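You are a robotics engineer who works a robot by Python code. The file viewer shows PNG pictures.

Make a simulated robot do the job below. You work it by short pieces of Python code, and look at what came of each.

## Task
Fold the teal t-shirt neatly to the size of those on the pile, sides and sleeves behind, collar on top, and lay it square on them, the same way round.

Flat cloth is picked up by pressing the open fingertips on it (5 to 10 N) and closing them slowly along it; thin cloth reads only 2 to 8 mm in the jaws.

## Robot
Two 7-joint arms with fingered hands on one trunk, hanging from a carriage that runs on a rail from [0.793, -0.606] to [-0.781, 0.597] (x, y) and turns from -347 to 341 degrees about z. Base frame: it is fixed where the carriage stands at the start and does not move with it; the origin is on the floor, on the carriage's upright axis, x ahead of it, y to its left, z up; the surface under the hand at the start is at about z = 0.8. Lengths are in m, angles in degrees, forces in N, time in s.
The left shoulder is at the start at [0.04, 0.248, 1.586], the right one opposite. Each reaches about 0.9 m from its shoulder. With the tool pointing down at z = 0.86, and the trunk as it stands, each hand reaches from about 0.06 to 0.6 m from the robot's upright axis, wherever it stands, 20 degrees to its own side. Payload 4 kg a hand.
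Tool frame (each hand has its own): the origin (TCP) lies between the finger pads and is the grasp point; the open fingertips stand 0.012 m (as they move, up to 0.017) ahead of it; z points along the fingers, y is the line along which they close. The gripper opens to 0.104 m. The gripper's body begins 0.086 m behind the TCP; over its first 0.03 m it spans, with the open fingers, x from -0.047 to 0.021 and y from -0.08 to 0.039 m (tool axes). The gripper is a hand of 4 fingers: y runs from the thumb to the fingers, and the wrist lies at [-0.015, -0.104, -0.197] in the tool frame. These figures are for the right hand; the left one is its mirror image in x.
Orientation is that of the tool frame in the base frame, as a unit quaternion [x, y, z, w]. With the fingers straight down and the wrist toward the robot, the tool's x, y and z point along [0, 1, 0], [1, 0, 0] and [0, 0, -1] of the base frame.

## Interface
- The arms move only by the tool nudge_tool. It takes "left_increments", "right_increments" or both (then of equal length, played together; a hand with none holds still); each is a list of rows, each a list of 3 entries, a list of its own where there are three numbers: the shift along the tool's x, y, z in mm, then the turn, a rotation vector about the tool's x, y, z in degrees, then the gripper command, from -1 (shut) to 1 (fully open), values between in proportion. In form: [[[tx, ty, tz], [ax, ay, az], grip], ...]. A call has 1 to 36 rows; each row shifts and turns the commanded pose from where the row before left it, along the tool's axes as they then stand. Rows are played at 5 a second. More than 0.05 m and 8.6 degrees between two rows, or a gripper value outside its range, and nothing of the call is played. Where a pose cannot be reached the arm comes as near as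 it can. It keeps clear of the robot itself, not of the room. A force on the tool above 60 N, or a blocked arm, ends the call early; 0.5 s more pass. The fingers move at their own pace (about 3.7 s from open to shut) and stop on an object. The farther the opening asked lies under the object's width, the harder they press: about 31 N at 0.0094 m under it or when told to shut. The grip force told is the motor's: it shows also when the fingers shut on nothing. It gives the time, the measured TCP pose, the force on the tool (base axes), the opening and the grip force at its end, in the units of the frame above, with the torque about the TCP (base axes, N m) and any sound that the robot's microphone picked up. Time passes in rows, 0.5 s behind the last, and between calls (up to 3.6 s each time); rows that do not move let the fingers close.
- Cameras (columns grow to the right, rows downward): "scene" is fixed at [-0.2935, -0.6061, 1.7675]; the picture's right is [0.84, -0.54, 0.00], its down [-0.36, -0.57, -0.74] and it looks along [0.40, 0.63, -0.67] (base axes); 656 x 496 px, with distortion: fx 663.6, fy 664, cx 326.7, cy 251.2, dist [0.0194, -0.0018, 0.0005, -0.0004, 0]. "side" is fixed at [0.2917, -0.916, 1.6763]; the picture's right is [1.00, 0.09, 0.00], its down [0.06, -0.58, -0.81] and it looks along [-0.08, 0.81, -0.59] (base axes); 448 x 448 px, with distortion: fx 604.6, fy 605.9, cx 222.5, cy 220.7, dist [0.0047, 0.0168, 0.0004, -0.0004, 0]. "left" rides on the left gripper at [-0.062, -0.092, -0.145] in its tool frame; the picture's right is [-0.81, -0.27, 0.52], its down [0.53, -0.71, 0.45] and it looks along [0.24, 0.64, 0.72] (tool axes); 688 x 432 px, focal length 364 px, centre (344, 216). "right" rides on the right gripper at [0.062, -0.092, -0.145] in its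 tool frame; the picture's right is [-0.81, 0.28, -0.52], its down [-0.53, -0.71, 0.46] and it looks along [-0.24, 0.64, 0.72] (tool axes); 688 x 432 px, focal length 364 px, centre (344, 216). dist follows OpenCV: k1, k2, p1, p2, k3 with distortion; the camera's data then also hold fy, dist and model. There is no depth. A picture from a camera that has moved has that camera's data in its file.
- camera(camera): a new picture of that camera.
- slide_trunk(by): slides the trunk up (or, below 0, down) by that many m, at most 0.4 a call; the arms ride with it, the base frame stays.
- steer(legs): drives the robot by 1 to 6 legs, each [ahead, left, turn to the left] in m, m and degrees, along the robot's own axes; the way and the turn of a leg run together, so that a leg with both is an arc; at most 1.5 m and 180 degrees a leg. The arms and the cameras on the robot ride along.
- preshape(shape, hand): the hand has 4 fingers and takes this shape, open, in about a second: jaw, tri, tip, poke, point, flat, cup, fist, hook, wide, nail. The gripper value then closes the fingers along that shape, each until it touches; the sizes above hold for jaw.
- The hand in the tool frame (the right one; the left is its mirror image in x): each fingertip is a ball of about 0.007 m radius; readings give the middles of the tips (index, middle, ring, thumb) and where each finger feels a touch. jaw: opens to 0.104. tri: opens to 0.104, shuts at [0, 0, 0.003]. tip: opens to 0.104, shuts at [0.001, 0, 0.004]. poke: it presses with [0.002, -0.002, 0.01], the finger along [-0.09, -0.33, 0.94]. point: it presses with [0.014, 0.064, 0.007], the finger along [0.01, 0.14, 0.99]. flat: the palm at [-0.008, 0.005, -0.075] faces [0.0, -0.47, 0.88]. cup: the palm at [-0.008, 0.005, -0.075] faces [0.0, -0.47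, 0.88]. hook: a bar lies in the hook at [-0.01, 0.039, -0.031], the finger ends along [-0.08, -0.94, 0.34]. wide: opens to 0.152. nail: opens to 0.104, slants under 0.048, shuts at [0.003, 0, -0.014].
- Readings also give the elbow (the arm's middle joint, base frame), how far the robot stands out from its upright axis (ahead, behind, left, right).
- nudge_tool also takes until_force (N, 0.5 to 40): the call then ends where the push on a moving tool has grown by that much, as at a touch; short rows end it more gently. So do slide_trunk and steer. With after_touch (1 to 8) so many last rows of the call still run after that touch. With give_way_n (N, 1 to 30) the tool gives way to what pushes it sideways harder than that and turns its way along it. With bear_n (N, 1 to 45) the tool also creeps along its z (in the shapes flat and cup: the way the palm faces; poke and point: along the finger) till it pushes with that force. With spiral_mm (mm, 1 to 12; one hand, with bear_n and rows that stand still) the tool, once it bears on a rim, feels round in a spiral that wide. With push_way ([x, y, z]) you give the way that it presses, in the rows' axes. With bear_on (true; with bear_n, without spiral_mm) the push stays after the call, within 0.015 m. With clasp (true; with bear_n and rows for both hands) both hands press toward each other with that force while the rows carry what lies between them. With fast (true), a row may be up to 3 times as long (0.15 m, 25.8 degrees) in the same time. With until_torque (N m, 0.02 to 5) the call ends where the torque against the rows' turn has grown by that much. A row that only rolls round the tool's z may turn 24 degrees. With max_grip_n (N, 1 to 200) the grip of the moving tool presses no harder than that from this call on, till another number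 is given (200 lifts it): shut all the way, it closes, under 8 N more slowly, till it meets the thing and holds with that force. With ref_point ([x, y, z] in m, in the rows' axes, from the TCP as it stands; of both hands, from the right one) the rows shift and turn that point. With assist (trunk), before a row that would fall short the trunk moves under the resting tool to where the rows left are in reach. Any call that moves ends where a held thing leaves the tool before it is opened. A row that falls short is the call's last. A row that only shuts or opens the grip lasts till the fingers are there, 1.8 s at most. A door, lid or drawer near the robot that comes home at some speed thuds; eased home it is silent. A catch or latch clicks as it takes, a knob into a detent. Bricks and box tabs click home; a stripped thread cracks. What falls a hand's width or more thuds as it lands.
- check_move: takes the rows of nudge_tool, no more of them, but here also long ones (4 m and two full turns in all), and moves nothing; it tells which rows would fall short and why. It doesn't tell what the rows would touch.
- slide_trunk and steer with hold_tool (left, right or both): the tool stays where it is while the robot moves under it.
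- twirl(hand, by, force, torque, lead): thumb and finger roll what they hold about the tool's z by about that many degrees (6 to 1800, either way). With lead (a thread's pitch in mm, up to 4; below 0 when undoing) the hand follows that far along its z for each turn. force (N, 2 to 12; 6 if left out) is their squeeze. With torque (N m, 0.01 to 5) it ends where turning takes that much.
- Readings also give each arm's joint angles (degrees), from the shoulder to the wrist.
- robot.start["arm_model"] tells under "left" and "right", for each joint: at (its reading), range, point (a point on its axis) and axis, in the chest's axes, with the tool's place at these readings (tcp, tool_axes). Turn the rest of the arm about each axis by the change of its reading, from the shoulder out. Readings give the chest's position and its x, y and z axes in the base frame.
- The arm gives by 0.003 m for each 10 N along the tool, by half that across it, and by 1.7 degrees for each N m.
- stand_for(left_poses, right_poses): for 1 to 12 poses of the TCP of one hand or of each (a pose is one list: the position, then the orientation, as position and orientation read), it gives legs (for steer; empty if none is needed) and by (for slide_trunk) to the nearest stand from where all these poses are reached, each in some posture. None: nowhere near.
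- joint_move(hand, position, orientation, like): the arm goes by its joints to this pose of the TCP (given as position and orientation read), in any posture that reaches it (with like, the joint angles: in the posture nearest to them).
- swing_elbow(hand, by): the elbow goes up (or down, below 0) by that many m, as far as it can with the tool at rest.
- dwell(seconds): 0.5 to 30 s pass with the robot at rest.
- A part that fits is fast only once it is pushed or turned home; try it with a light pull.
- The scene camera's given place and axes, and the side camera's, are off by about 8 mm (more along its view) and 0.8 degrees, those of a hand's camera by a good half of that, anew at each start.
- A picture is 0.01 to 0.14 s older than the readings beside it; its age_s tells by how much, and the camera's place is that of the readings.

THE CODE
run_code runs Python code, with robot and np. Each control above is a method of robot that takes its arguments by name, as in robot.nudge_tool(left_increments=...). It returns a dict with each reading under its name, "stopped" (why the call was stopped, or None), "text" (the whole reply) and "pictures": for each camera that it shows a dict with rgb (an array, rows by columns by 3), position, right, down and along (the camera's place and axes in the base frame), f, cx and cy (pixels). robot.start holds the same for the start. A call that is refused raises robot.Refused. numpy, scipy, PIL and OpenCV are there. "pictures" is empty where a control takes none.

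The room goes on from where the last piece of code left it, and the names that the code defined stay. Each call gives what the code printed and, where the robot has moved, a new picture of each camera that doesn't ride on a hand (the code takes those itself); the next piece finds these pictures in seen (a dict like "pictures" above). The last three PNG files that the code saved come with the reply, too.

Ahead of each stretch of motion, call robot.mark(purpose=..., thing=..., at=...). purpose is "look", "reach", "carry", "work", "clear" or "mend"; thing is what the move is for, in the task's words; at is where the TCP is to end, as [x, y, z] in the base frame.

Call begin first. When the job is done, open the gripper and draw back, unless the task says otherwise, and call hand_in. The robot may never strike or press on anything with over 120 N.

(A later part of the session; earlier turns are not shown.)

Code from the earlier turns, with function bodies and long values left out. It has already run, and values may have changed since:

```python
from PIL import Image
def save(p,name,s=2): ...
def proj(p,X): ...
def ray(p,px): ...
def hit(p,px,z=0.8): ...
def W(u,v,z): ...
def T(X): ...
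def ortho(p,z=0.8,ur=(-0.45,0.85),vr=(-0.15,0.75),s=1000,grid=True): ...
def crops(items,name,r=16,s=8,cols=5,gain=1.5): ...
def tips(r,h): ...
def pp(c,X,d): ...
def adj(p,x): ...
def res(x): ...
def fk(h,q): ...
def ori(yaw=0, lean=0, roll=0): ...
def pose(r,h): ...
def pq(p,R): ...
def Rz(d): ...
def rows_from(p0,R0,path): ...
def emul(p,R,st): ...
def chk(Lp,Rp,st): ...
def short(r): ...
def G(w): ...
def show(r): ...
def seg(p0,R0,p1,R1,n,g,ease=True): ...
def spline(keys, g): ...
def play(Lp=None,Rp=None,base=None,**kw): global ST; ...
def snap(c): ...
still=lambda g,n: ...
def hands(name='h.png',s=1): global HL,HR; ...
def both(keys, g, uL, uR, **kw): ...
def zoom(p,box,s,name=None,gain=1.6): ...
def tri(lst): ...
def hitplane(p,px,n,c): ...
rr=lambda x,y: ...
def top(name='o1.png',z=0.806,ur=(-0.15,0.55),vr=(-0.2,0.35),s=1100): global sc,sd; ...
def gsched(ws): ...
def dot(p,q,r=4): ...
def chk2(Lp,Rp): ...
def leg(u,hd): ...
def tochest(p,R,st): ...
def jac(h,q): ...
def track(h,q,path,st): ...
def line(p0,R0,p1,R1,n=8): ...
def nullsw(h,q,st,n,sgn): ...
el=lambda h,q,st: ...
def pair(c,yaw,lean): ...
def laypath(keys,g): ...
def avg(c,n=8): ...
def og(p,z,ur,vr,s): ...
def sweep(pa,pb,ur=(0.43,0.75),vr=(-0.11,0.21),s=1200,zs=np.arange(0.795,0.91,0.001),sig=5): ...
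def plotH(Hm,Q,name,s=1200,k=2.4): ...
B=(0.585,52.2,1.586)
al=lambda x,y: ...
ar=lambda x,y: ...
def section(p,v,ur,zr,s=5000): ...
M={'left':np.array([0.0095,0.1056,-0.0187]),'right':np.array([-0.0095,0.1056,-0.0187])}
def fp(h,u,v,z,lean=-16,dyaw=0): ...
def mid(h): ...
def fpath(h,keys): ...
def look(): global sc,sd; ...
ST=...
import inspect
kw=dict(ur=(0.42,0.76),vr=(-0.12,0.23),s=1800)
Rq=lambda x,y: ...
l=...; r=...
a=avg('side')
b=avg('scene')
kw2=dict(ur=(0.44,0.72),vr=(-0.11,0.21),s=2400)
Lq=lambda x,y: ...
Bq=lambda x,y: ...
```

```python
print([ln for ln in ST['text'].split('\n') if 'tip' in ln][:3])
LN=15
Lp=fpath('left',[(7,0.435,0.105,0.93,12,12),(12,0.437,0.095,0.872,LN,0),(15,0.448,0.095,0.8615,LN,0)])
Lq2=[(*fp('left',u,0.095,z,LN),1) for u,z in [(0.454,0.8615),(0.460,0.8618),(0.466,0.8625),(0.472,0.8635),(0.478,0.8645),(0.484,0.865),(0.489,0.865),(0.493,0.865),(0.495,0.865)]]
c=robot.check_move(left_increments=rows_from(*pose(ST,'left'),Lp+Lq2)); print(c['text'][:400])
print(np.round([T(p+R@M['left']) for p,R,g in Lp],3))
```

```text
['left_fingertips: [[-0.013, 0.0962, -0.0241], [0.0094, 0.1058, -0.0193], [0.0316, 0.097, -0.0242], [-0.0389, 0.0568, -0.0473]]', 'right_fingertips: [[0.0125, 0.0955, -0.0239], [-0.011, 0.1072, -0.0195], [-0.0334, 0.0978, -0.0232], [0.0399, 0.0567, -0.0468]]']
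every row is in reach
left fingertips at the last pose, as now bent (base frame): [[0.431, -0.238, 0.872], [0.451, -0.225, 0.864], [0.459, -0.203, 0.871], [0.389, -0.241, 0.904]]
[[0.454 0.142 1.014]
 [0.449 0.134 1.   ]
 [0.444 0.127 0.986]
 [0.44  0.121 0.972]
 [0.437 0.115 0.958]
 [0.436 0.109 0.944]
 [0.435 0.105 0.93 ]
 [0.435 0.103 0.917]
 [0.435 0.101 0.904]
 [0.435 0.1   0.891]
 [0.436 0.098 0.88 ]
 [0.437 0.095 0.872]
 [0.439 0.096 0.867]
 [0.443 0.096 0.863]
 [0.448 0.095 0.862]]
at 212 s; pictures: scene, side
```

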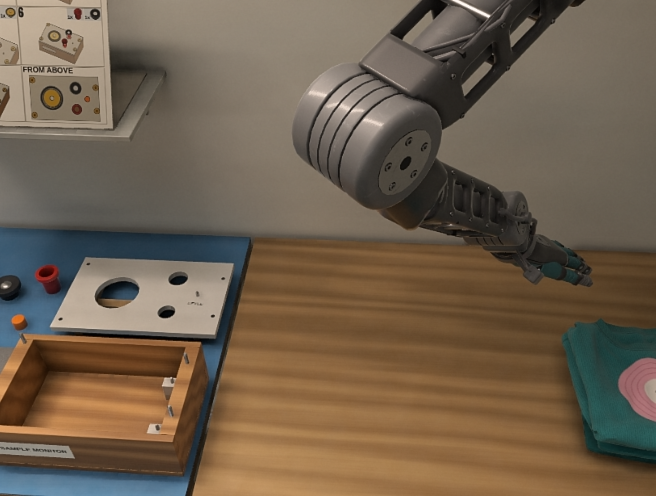

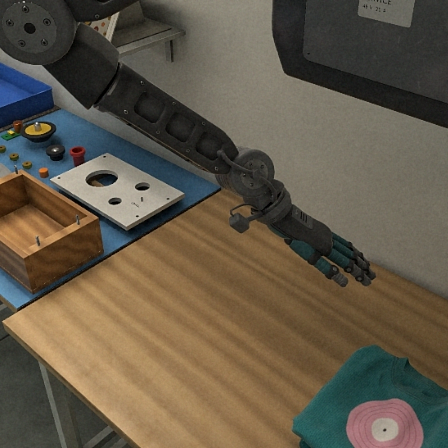

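```python
robot.mark(purpose='mend',thing='teal t-shirt',at=[float(x) for x in Lq2[-1][0]])
play(Lp,None)
if ST['stopped'] is None:
    play(Lq2,None,until_force=6)
look()
r=avg('right'); l1=avg('left')
Image.fromarray(np.hstack([ortho(l1,0.865,**kw),ortho(r,0.875,**kw)])).save('o2.png')
```

```text
t 215.7 stopped None robot [0.4645, -0.3529, 52.2] chest [0.465, -0.3547, 1.5859]
left uvz [0.3412 0.0851 0.8706] tz [-0.26  0.   -0.97] ty [ 0.97  0.   -0.26] F [-0.1  0.  -0.4] open 0.0961 grip 0.1 elbow [ 0.13 -0.06  1.36] [-28.8, 44.0, -40.9, 94.8, -139.7, 31.2, 115.9]
right uvz [0.7391 0.0398 1.0101] tz [-0.04 -0.11 -0.99] ty [-0.67  0.74 -0.05] F [-0.1  0.3  0. ] open 0.0 grip 0.0 elbow [1.11 0.05 1.41] [8.1, 63.3, -106.7, 122.6, -48.0, -43.5, 87.2]
{"left joints allow a turn about the tool's z of": [230.0, -80.0]}
t 218.3 stopped None robot [0.4645, -0.3529, 52.2] chest [0.465, -0.3547, 1.5859]
left uvz [0.3879 0.0849 0.8742] tz [-0.26 -0.   -0.97] ty [ 0.97 -0.01 -0.26] F [-1.4  0.2  0. ] open 0.0961 grip 0.0 elbow [ 0.15 -0.07  1.34] [-29.1, 37.8, -40.2, 96.1, -147.2, 36.3, 119.3]
right uvz [0.7391 0.0398 1.0101] tz [-0.04 -0.11 -0.99] ty [-0.67  0.74 -0.05] F [ 0.   0.3 -0.1] open 0.0 grip 0.0 elbow [1.11 0.05 1.41] [8.1, 63.3, -106.7, 122.6, -48.0, -43.5, 87.2]
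{"left joints allow a turn about the tool's z of": [230.0, -60.0]}
mid tips [0.4948 0.0938 0.8651] [0.6766 0.1266 1.0224]
at 218 s; pictures: scene, side, h.png, z2.png, o2.png
```

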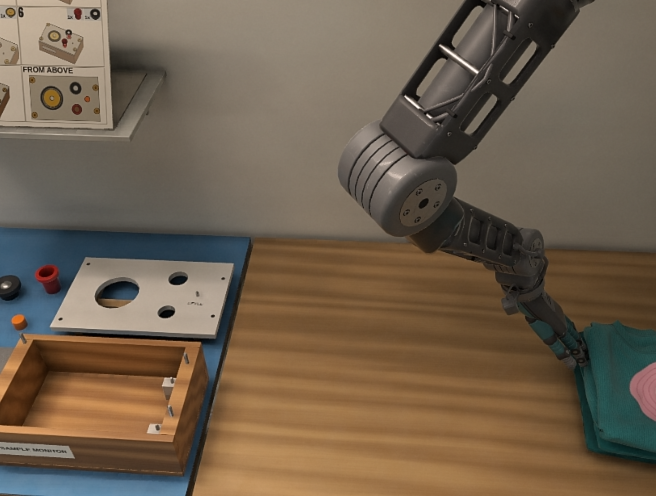

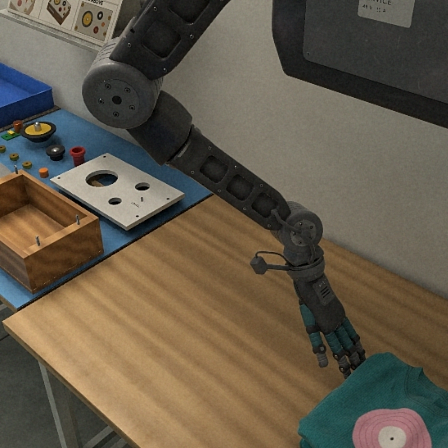

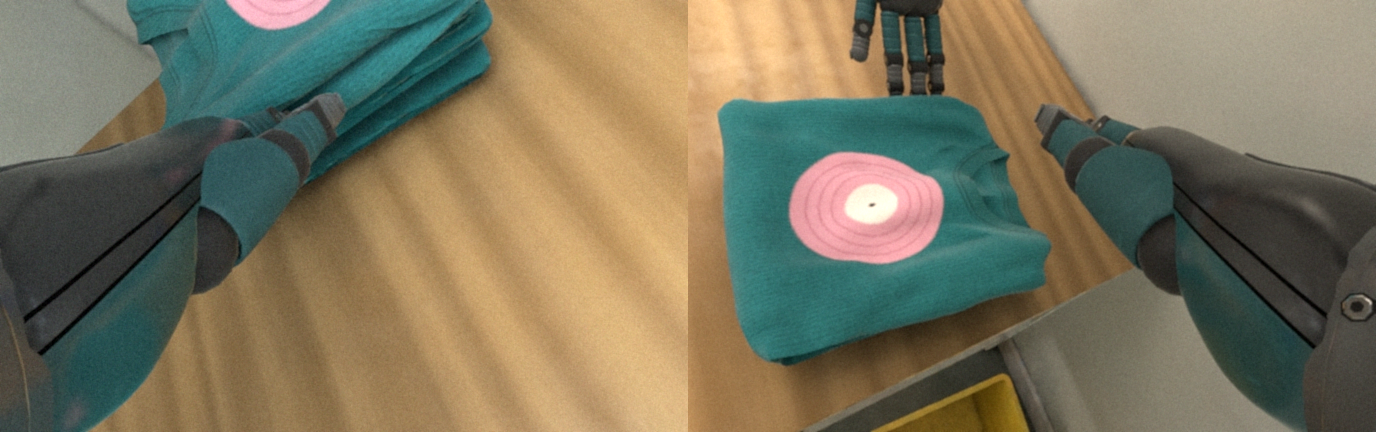

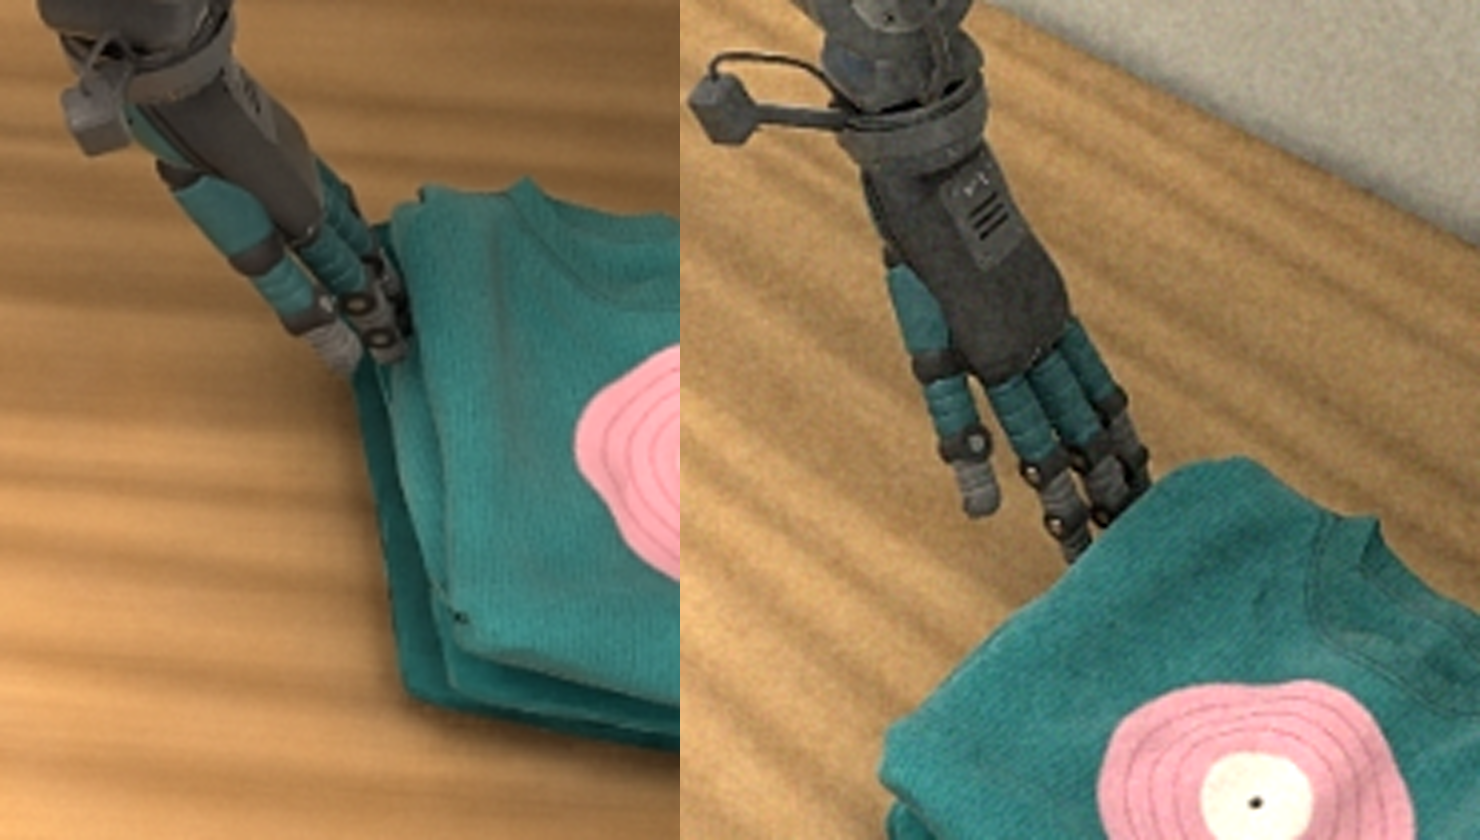

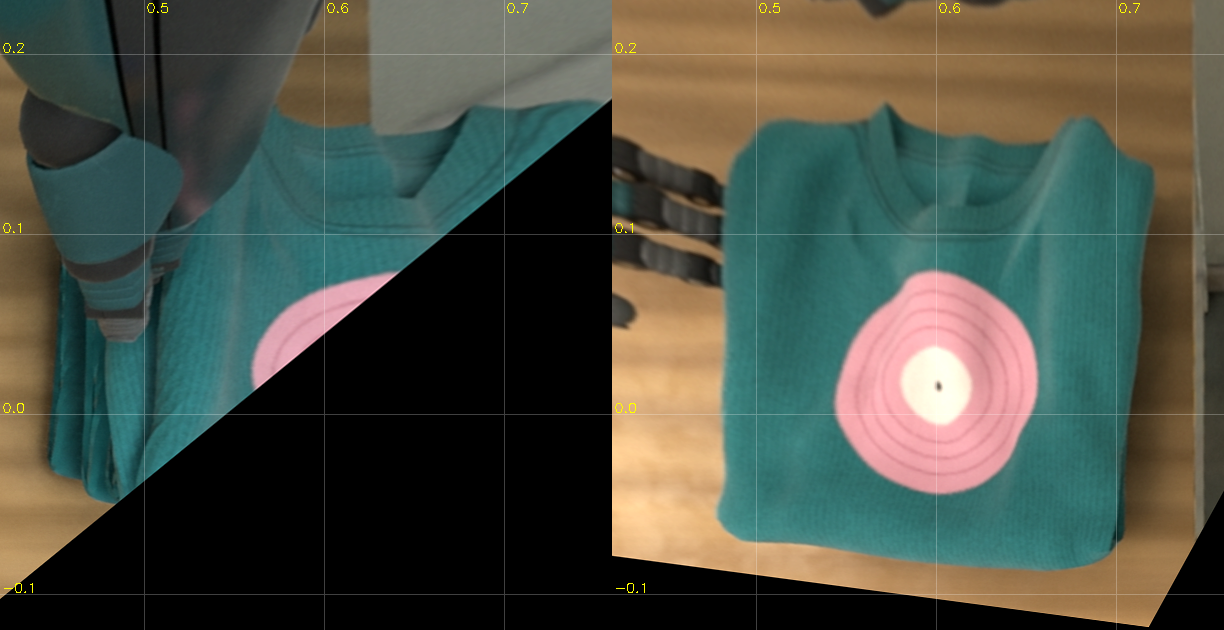

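```python
Rp=fpath('right',[(7,0.735,0.105,0.95,8,-18),(14,0.748,0.09,0.872,LN,0)])
Rq2=[(*fp('right',u,v,z,LN),1) for u,v,z in [(0.735,0.09,0.86),(0.71,0.09,0.86),(0.679,0.105,0.865)]]
c=robot.check_move(right_increments=rows_from(*pose(ST,'right'),Rp+Rq2)); print(c['text'][:400])
print(np.round([T(p+R@M['right']) for p,R,g in Rp],3))
print([k for k in ST.keys()])
```

```text
every row is in reach
right fingertips at the last pose, as now bent (base frame): [[0.597, -0.351, 0.872], [0.604, -0.328, 0.865], [0.624, -0.315, 0.871], [0.605, -0.393, 0.904]]
[[0.688 0.125 1.013]
 [0.7   0.123 1.003]
 [0.71  0.12  0.992]
 [0.719 0.117 0.982]
 [0.727 0.113 0.971]
 [0.732 0.109 0.961]
 [0.735 0.105 0.95 ]
 [0.738 0.104 0.939]
 [0.741 0.103 0.928]
 [0.743 0.102 0.917]
 [0.746 0.1   0.906]
 [0.747 0.097 0.894]
 [0.748 0.094 0.883]
 [0.748 0.09  0.872]]
['stopped', 'text', 't', 'left_position', 'left_orientation', 'left_ft_force', 'left_wrist_torque', 'left_opening', 'left_grip_force', 'left_shape', 'left_fingertips', 'left_joint angles', 'left_elbow', 'right_position', 'right_orientation', 'right_ft_force', 'right_wrist_torque', 'right_opening', 'right_grip_force', 'right_shape', 'right_fingertips', 'right_joint angles', 'right_elbow', "left joints allow a turn about the tool's z of", 'trunk travel left (down, up)', 'robot x, y, heading', 'stands out', 'chest position', 'chest axes', 'pictures']
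at 218 s; pictures: scene, side
```

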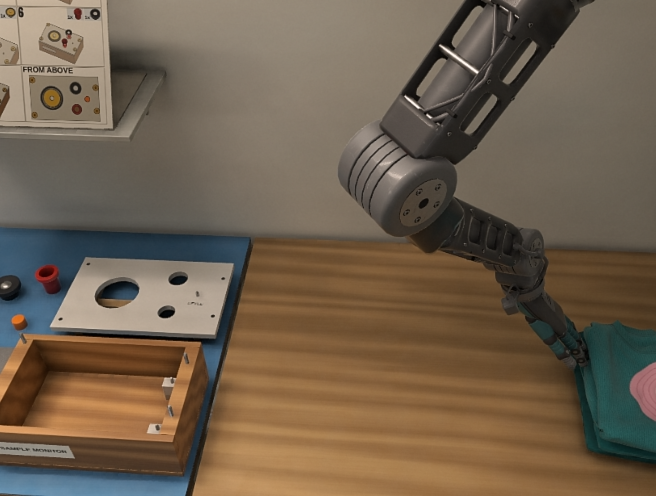

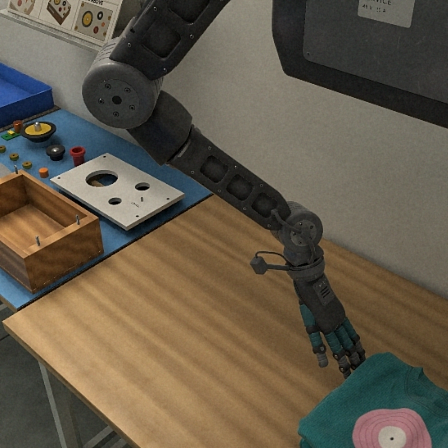

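```python
tr=track('right',ST['right_joint angles'],[(p,R) for p,R,g in Rp+Rq2],B)
E=np.array([e for q,e in tr]); print(E.min(0),E.max(0),np.round(tr[-1][0]))
if E[:,1].max()<0.3 and E[:,0].max()<1.2:
    robot.mark(purpose='mend',thing='teal t-shirt',at=[float(x) for x in Rq2[-1][0]])
    play(None,Rp)
    hands()
    r1=avg('right'); print(T(np.array(r1['position'])))
    Image.fromarray(np.hstack([zoom(r1,(130,0,430,260),2.6,gain=2.0),zoom(r,(50,160,380,420),2.6,gain=2.0)])).save('o1.png')
    Image.fromarray(np.hstack([ortho(r1,0.86,**kw),ortho(r,0.86,**kw)])).save('o2.png')
```

```text
[1.0293 0.0561 1.3754] [1.1242 0.1918 1.4424] [  41.   41. -135.   96.  -13.  -23.   44.]
t 221.6 stopped None robot [0.4645, -0.3529, 52.2] chest [0.4651, -0.3549, 1.586]
left uvz [0.3886 0.0848 0.8742] tz [-0.26 -0.   -0.97] ty [ 0.97 -0.01 -0.26] F [ 0.2 -0.1 -0.3] open 0.0961 grip 0.0 elbow [ 0.15 -0.07  1.34] [-29.1, 37.8, -40.3, 96.0, -147.3, 36.4, 119.3]
right uvz [0.8557 0.0807 0.8811] tz [ 0.26 -0.   -0.96] ty [-0.96 -0.   -0.26] F [-0.1  0.8  0.2] open 0.0 grip 0.1 elbow [1.08 0.16 1.4 ] [38.3, 51.8, -132.0, 96.7, -20.8, -16.8, 43.5]
{"right joints allow a turn about the tool's z of": [240.0, -10.0]}
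[0.9042 0.018  1.0484]
at 222 s; pictures: scene, side, h.png, o1.png, o2.png
```

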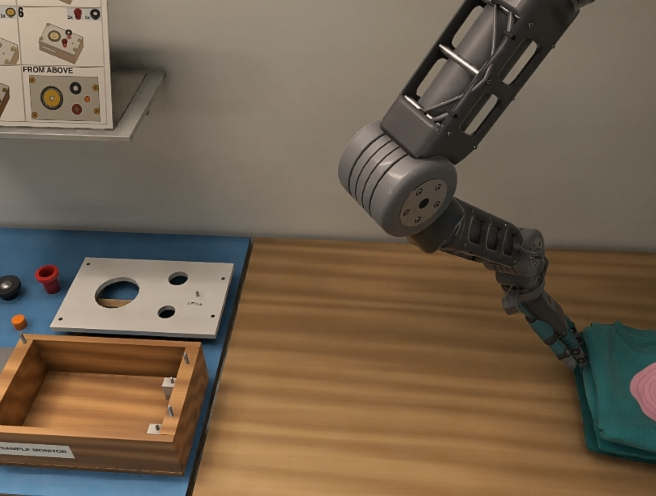

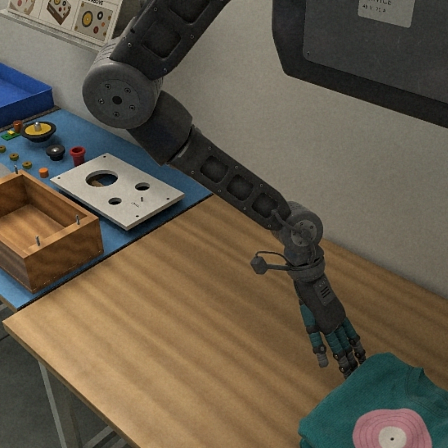

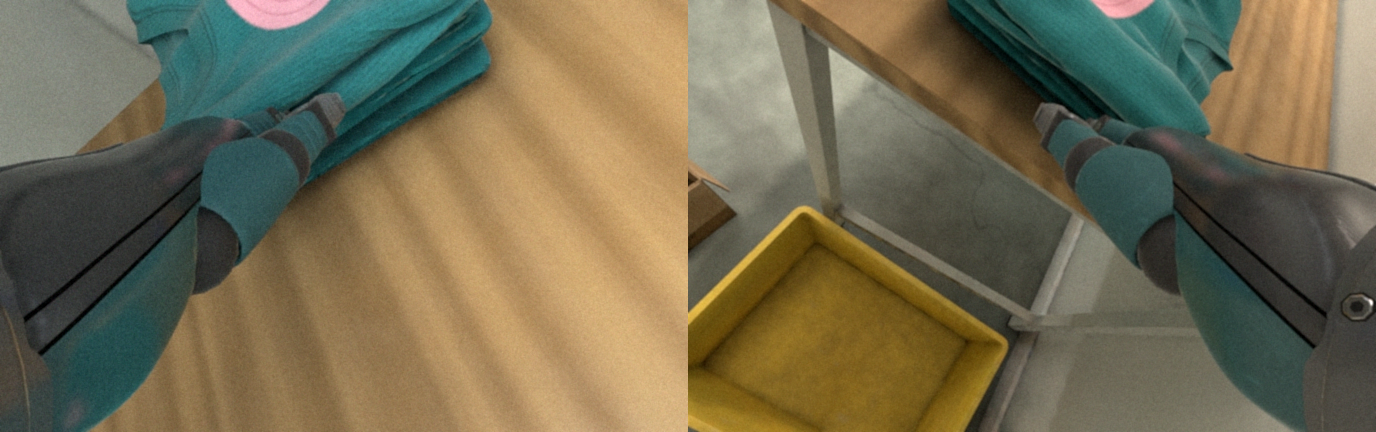

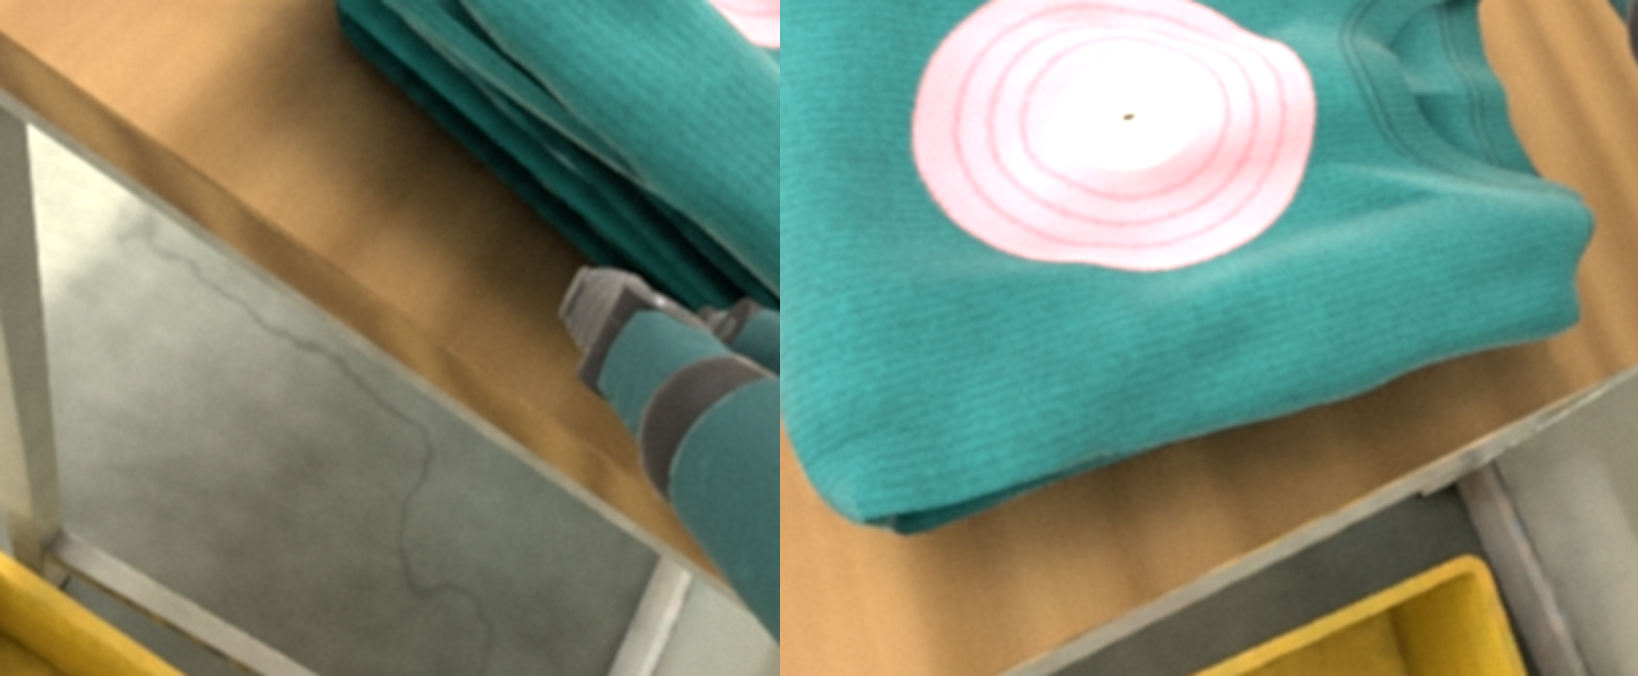

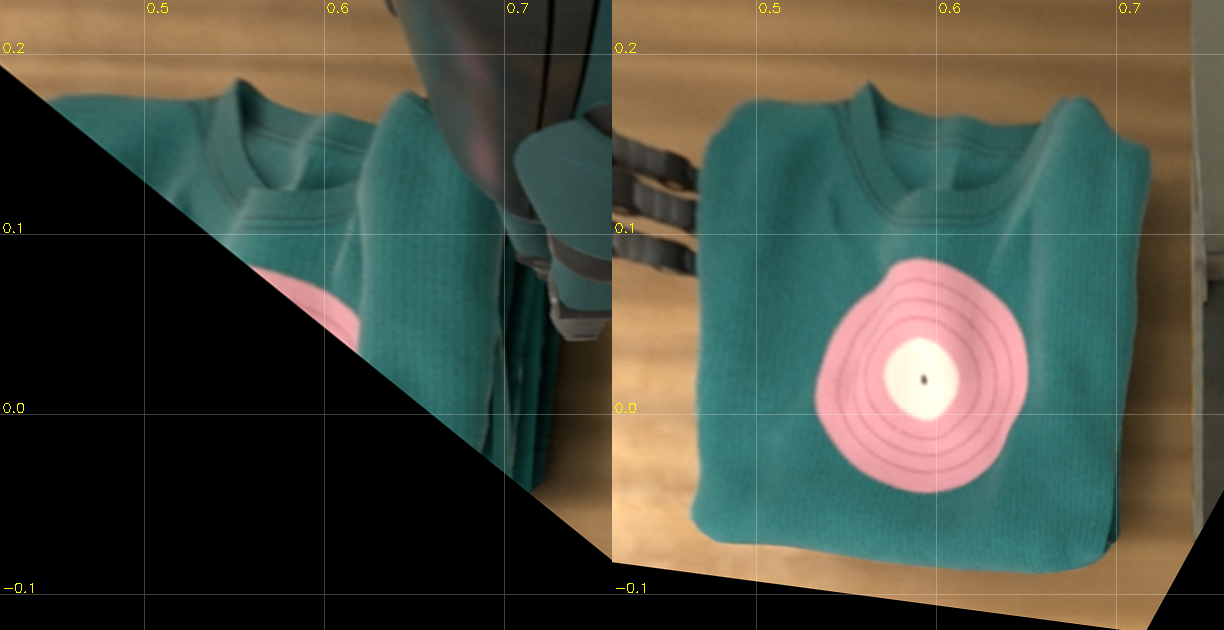

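```python
n=12
Rp=fpath('right',[(3,0.726,0.09,0.872,21,0),(8,0.700,0.097,0.871,24,0),(n,0.684,0.102,0.871,24,0)])
Lp=fpath('left',[(5,0.4948,0.0945,0.865,15,0),(n,0.487,0.095,0.8648,15,0)])
c=robot.check_move(left_increments=rows_from(*pose(ST,'left'),Lp),right_increments=rows_from(*pose(ST,'right'),Rp)); print(c['text'][:200])
tr=track('right',ST['right_joint angles'],[(p,R) for p,R,g in Rp],B)
E=np.array([e for q,e in tr]); print(E.min(0),E.max(0),np.round(tr[-1][0]))
if c['text'].count('fall short')==0 and 'in reach' in c['text']:
    play(Lp,Rp,until_force=7)
    look()
    r2=avg('right'); l2=avg('left')
    Image.fromarray(np.hstack([ortho(l2,0.872,**kw),ortho(r2,0.872,**kw)])).save('o2.png')
```

```text
every row is in reach
left fingertips at the last pose, as now bent (base frame): [[0.425, -0.232, 0.872], [0.443, -0.216, 0.861], [0.453, -0.197, 0.871], [0.383, -0.235, 0.904]]
right fingertips at t
[1.012  0.1696 1.3814] [1.0669 0.2186 1.4002] [  47.   37. -140.  102.    1.  -36.   38.]
t 225.3 stopped None robot [0.4645, -0.3529, 52.2] chest [0.4651, -0.3548, 1.5862]
left uvz [0.3802 0.086  0.874 ] tz [-0.26  0.   -0.96] ty [ 0.96 -0.   -0.26] F [0.  0.1 0.2] open 0.0961 grip 0.1 elbow [ 0.15 -0.07  1.34] [-29.6, 38.5, -39.7, 96.1, -147.3, 35.6, 119.4]
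right uvz [0.7878 0.0926 0.8968] tz [ 0.4   0.01 -0.91] ty [-0.91 -0.   -0.4 ] F [ 0.2 -0.5  0. ] open 0.0 grip 0.1 elbow [1.04 0.17 1.37] [35.8, 43.9, -125.0, 102.2, 5.4, -36.8, 21.1]
{"left joints allow a turn about the tool's z of": [230.0, -70.0], "right joints allow a turn about the tool's z of": [210.0, -200.0]}
mid tips [0.487  0.0954 0.8642] [0.6836 0.1017 0.8712]
at 225 s; pictures: scene, side, h.png, z2.png, o2.png
```

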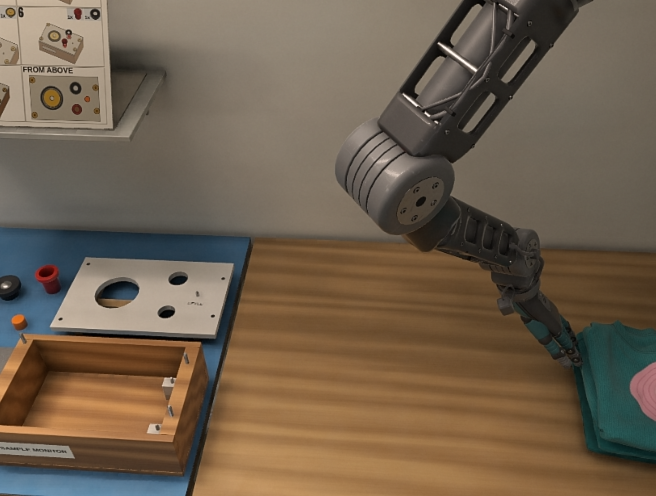

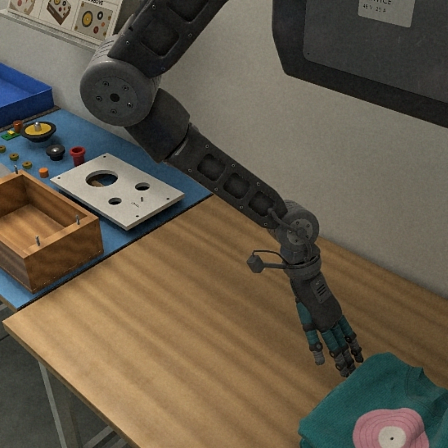

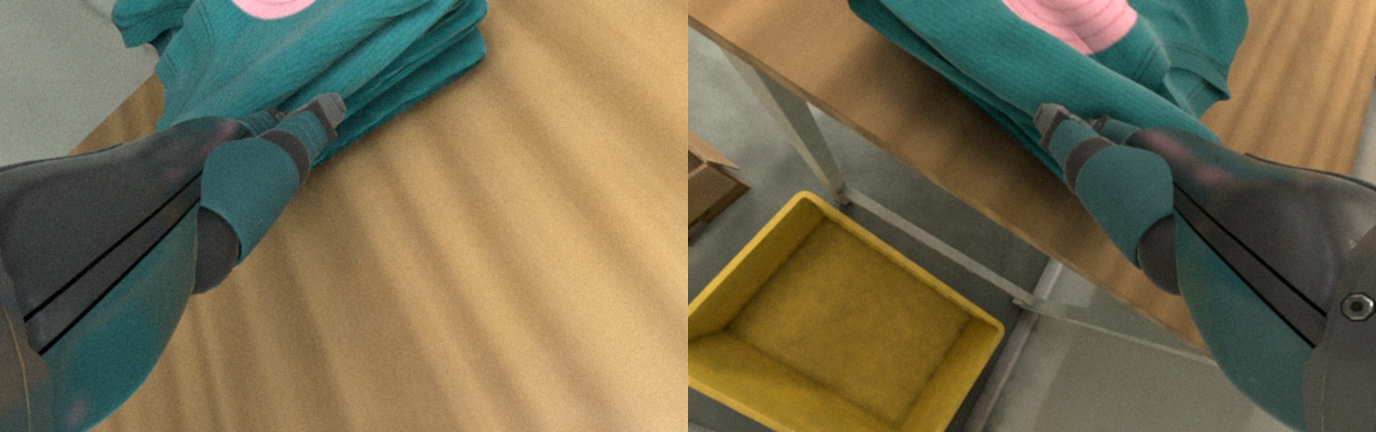

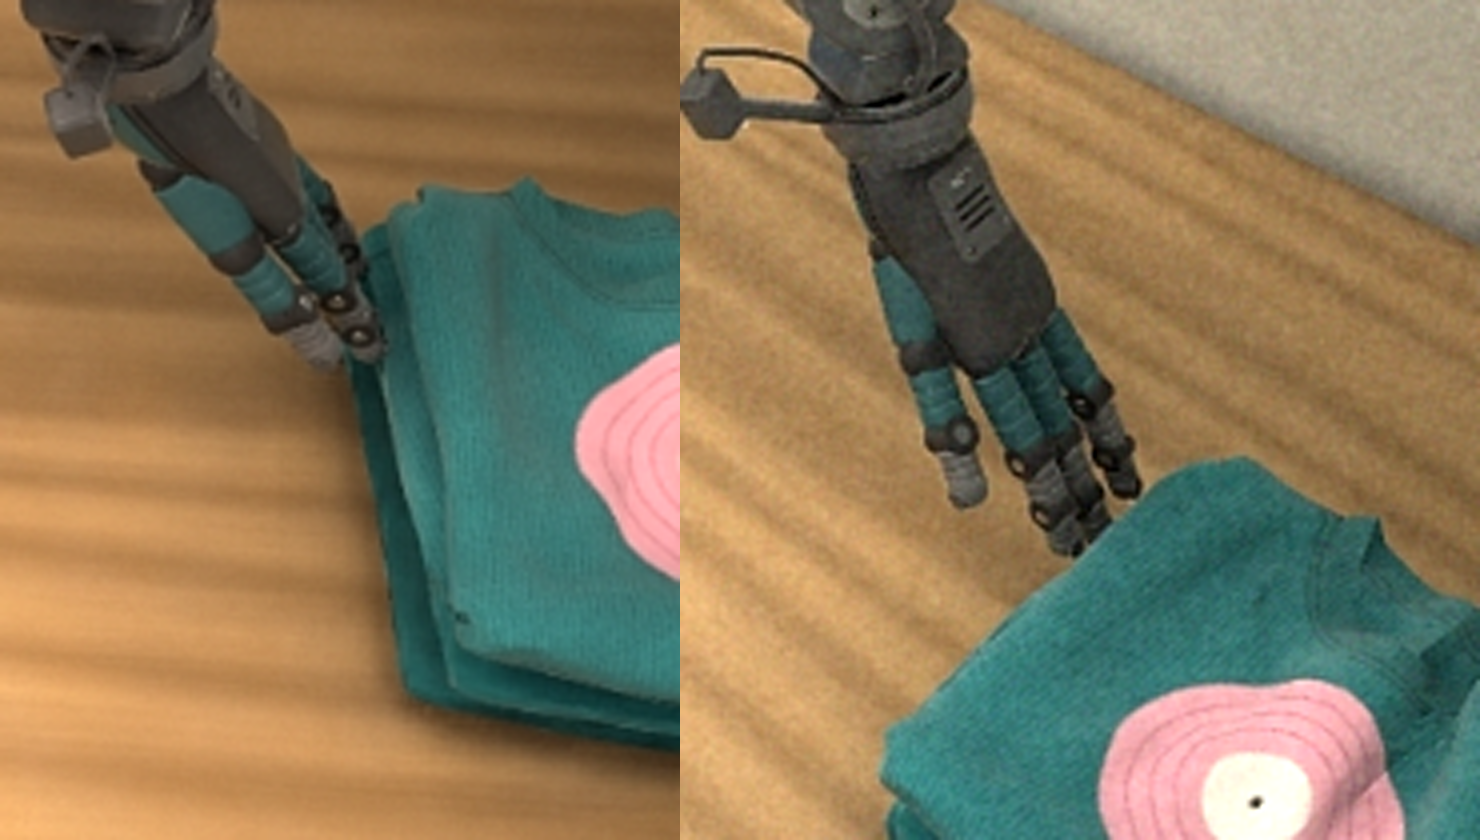

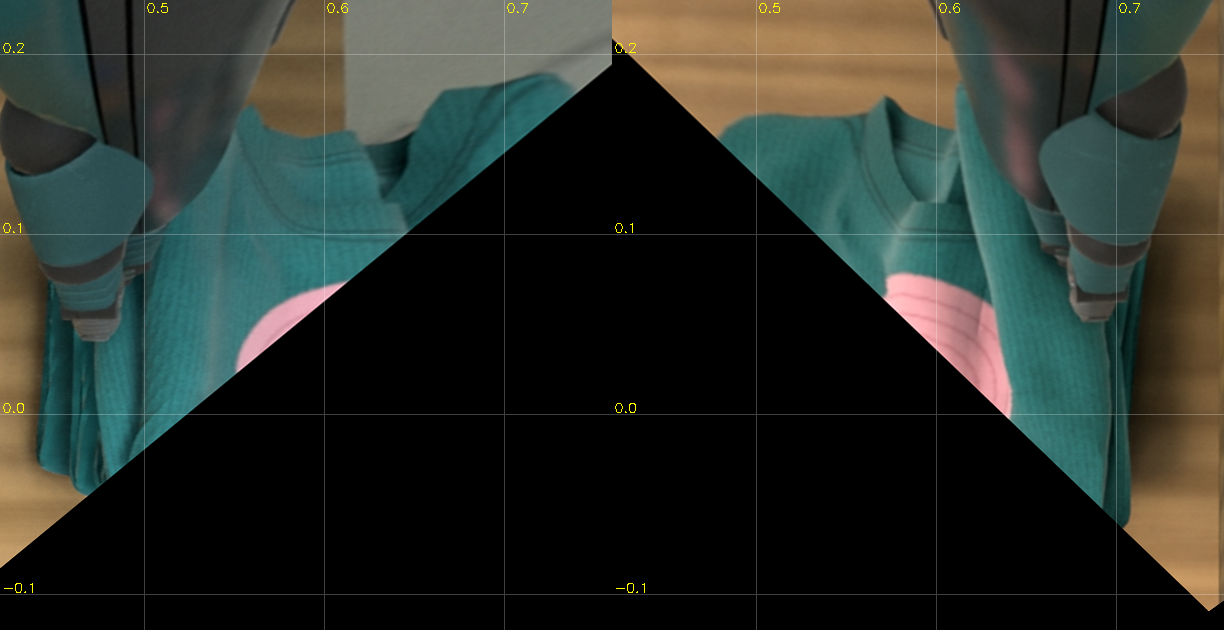

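```python
Rp=fpath('right',[(4,0.708,0.084,0.871,22,0),(6,0.716,0.072,0.865,20,0),(8,0.710,0.069,0.861,19,0),(13,0.690,0.074,0.8625,18,0),(18,0.676,0.080,0.865,18,0)])
Lp=fpath('left',[(8,0.487,0.095,0.865,15,0),(13,0.480,0.095,0.8645,15,0),(18,0.474,0.095,0.864,15,0)])
print(np.round([T(p+R@M['right']) for p,R,g in Rp],3))
c=robot.check_move(left_increments=rows_from(*pose(ST,'left'),Lp),right_increments=rows_from(*pose(ST,'right'),Rp)); print(c['text'][:30])
if 'every row is in reach' in c['text']:
    robot.mark(purpose='mend',thing='teal t-shirt',at=[float(x) for x in Rp[-1][0]])
    play(Lp,Rp,until_force=7)
    look()
    r2=avg('right'); l2=avg('left')
    Image.fromarray(np.hstack([ortho(l2,0.872,**kw),ortho(r2,0.872,**kw)])).save('o2.png')
```

```text
[[0.691 0.098 0.872]
 [0.697 0.094 0.872]
 [0.703 0.089 0.872]
 [0.708 0.084 0.871]
 [0.713 0.077 0.868]
 [0.716 0.072 0.865]
 [0.714 0.071 0.862]
 [0.71  0.069 0.861]
 [0.707 0.069 0.861]
 [0.703 0.069 0.862]
 [0.698 0.071 0.862]
 [0.694 0.073 0.862]
 [0.69  0.074 0.862]
 [0.687 0.075 0.863]
 [0.684 0.076 0.863]
 [0.681 0.078 0.864]
 [0.678 0.079 0.864]
 [0.676 0.08  0.865]]
every row is in reach
left fin
t 230.2 stopped None robot [0.4645, -0.3529, 52.2] chest [0.4651, -0.3548, 1.5862]
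left uvz [0.3662 0.0853 0.8733] tz [-0.26  0.   -0.97] ty [ 0.97 -0.   -0.26] F [ 0.1 -0.1  0.4] open 0.0961 grip 0.0 elbow [ 0.14 -0.06  1.35] [-28.9, 41.1, -40.8, 95.7, -144.0, 33.4, 118.3]
right uvz [0.7819 0.0703 0.8798] tz [ 0.31 -0.   -0.95] ty [-0.95  0.   -0.31] F [1.2 0.1 0.1] open 0.0 grip 0.1 elbow [1.05 0.14 1.36] [29.2, 45.5, -121.0, 98.2, -2.8, -28.3, 24.3]
{'right_touch': [None, [-0.0128, 0.1109, -0.0159], None, None], "left joints allow a turn about the tool's z of": [230.0, -70.0], "right joints allow a turn about the tool's z of": [220.0, -30.0]}
mid tips [0.4731 0.0947 0.8644] [0.6756 0.08   0.8653]
at 231 s; pictures: scene, side, h.png, z2.png, o2.png
```

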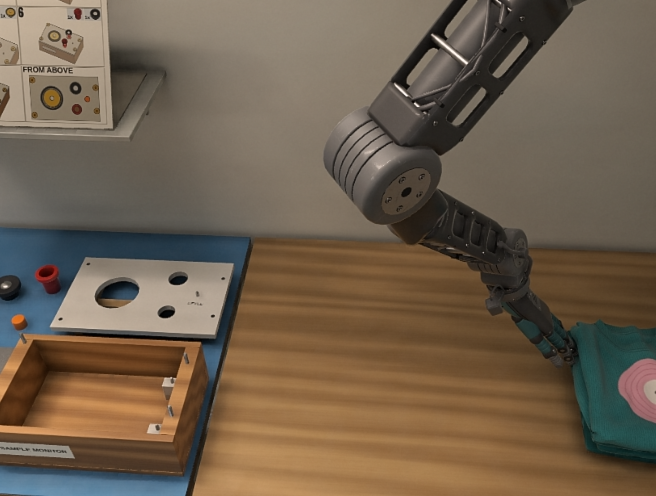

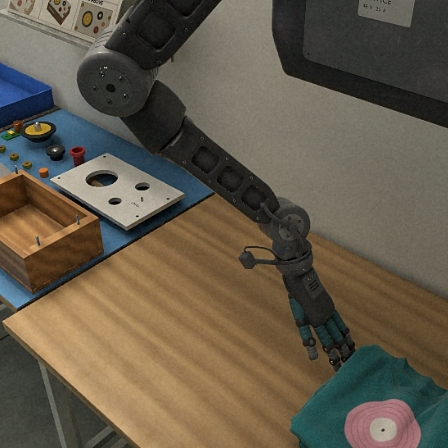

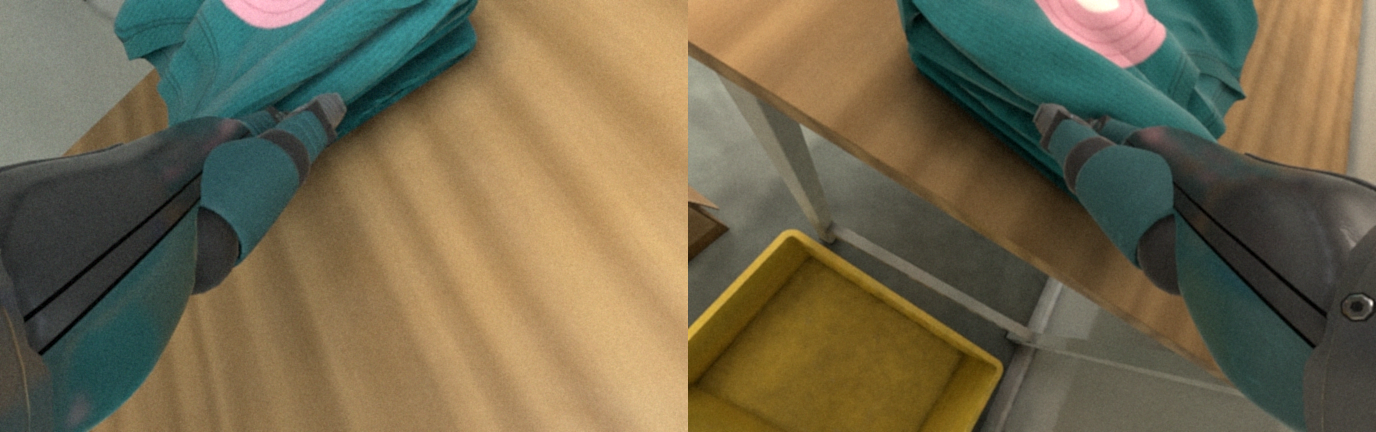

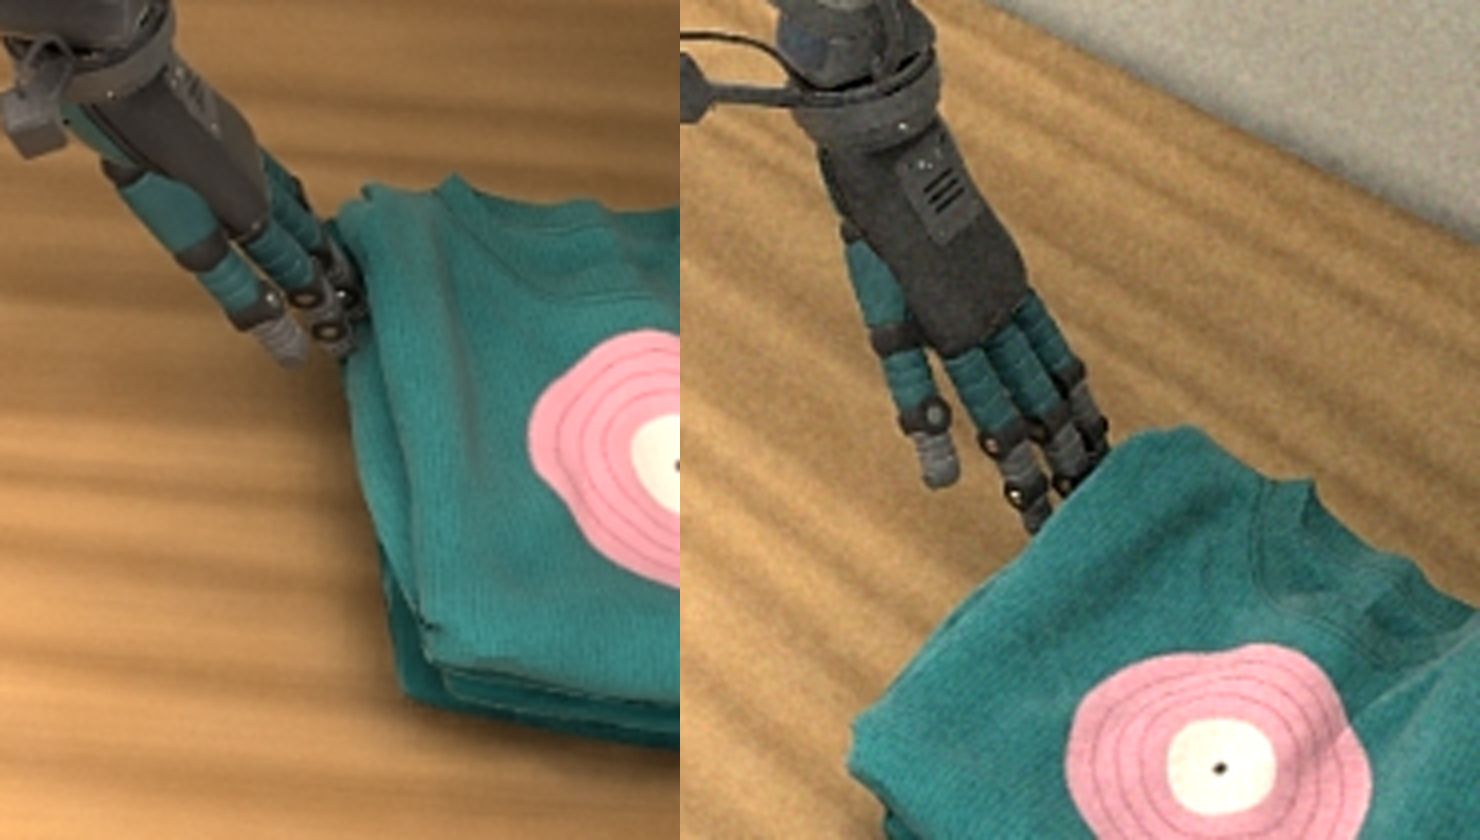

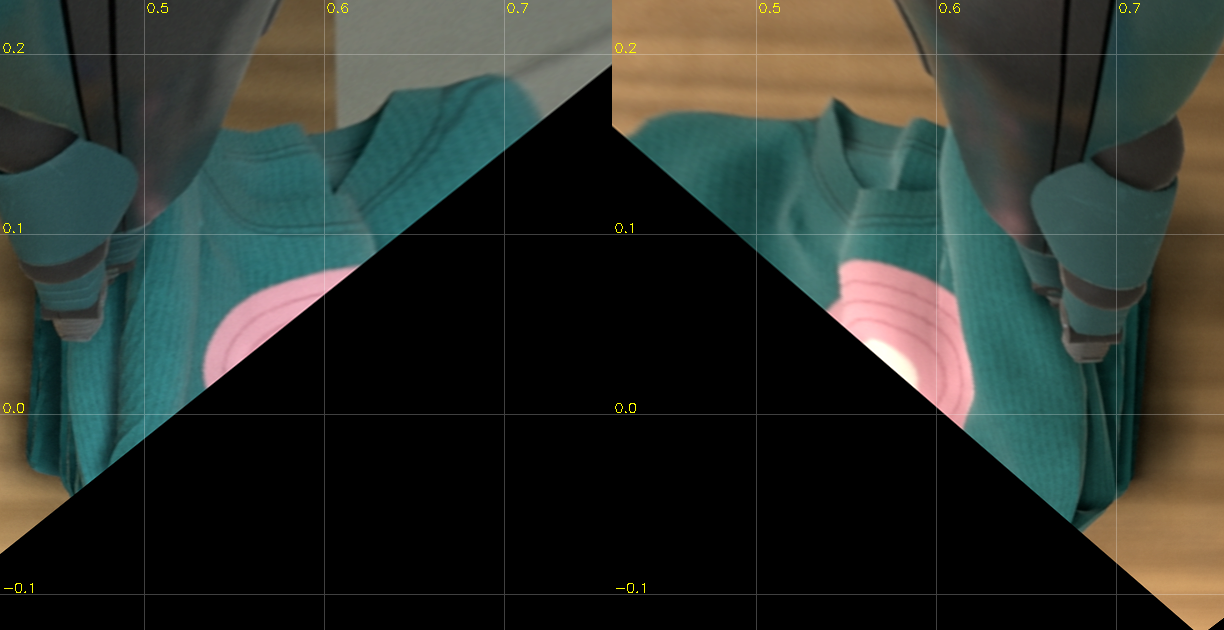

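```python
Rp=fpath('right',[(6,0.680,0.080,0.865,18,0)])
Lp=fpath('left',[(6,0.486,0.089,0.8645,15,0)])
robot.mark(purpose='mend',thing='teal t-shirt',at=[float(x) for x in Lp[-1][0]])
play(Lp,Rp,until_force=7)
look()
r2=avg('right'); l2=avg('left')
Image.fromarray(np.hstack([ortho(l2,0.862,**kw),ortho(r2,0.862,**kw)])).save('o2.png')
```

```text
t 232.5 stopped stopped in row 6 (left hand): the force on the tool changed by as much as was asked; the commanded pose now lies on the row's line, as far along as the tool got robot [0.4646, -0.3529, 52.2] chest [0.4651, -0.3548, 1.5862]
left uvz [0.3766 0.0825 0.8763] tz [-0.23  0.   -0.97] ty [ 0.97  0.01 -0.23] F [-0.3 -0.1  0.7] open 0.0961 grip 0.1 elbow [ 0.14 -0.06  1.35] [-29.4, 41.0, -40.9, 96.3, -142.7, 32.5, 117.7]
right uvz [0.785  0.0698 0.8798] tz [ 0.31 -0.   -0.95] ty [-0.95  0.   -0.31] F [-0.1  0.   0. ] open 0.0 grip 0.0 elbow [1.05 0.14 1.36] [29.2, 45.9, -121.0, 98.3, -2.9, -28.1, 24.2]
{"left joints allow a turn about the tool's z of": [230.0, -70.0], "right joints allow a turn about the tool's z of": [220.0, -30.0], 'stopped in row 6 (left hand)': "the force on the tool changed by as much as was asked; the commanded pose now lies on the row's line, as far along as the tool got"}
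mid tips [0.4835 0.0932 0.8705] [0.6788 0.0795 0.8652]
at 233 s; pictures: scene, side, h.png, z2.png, o2.png
```

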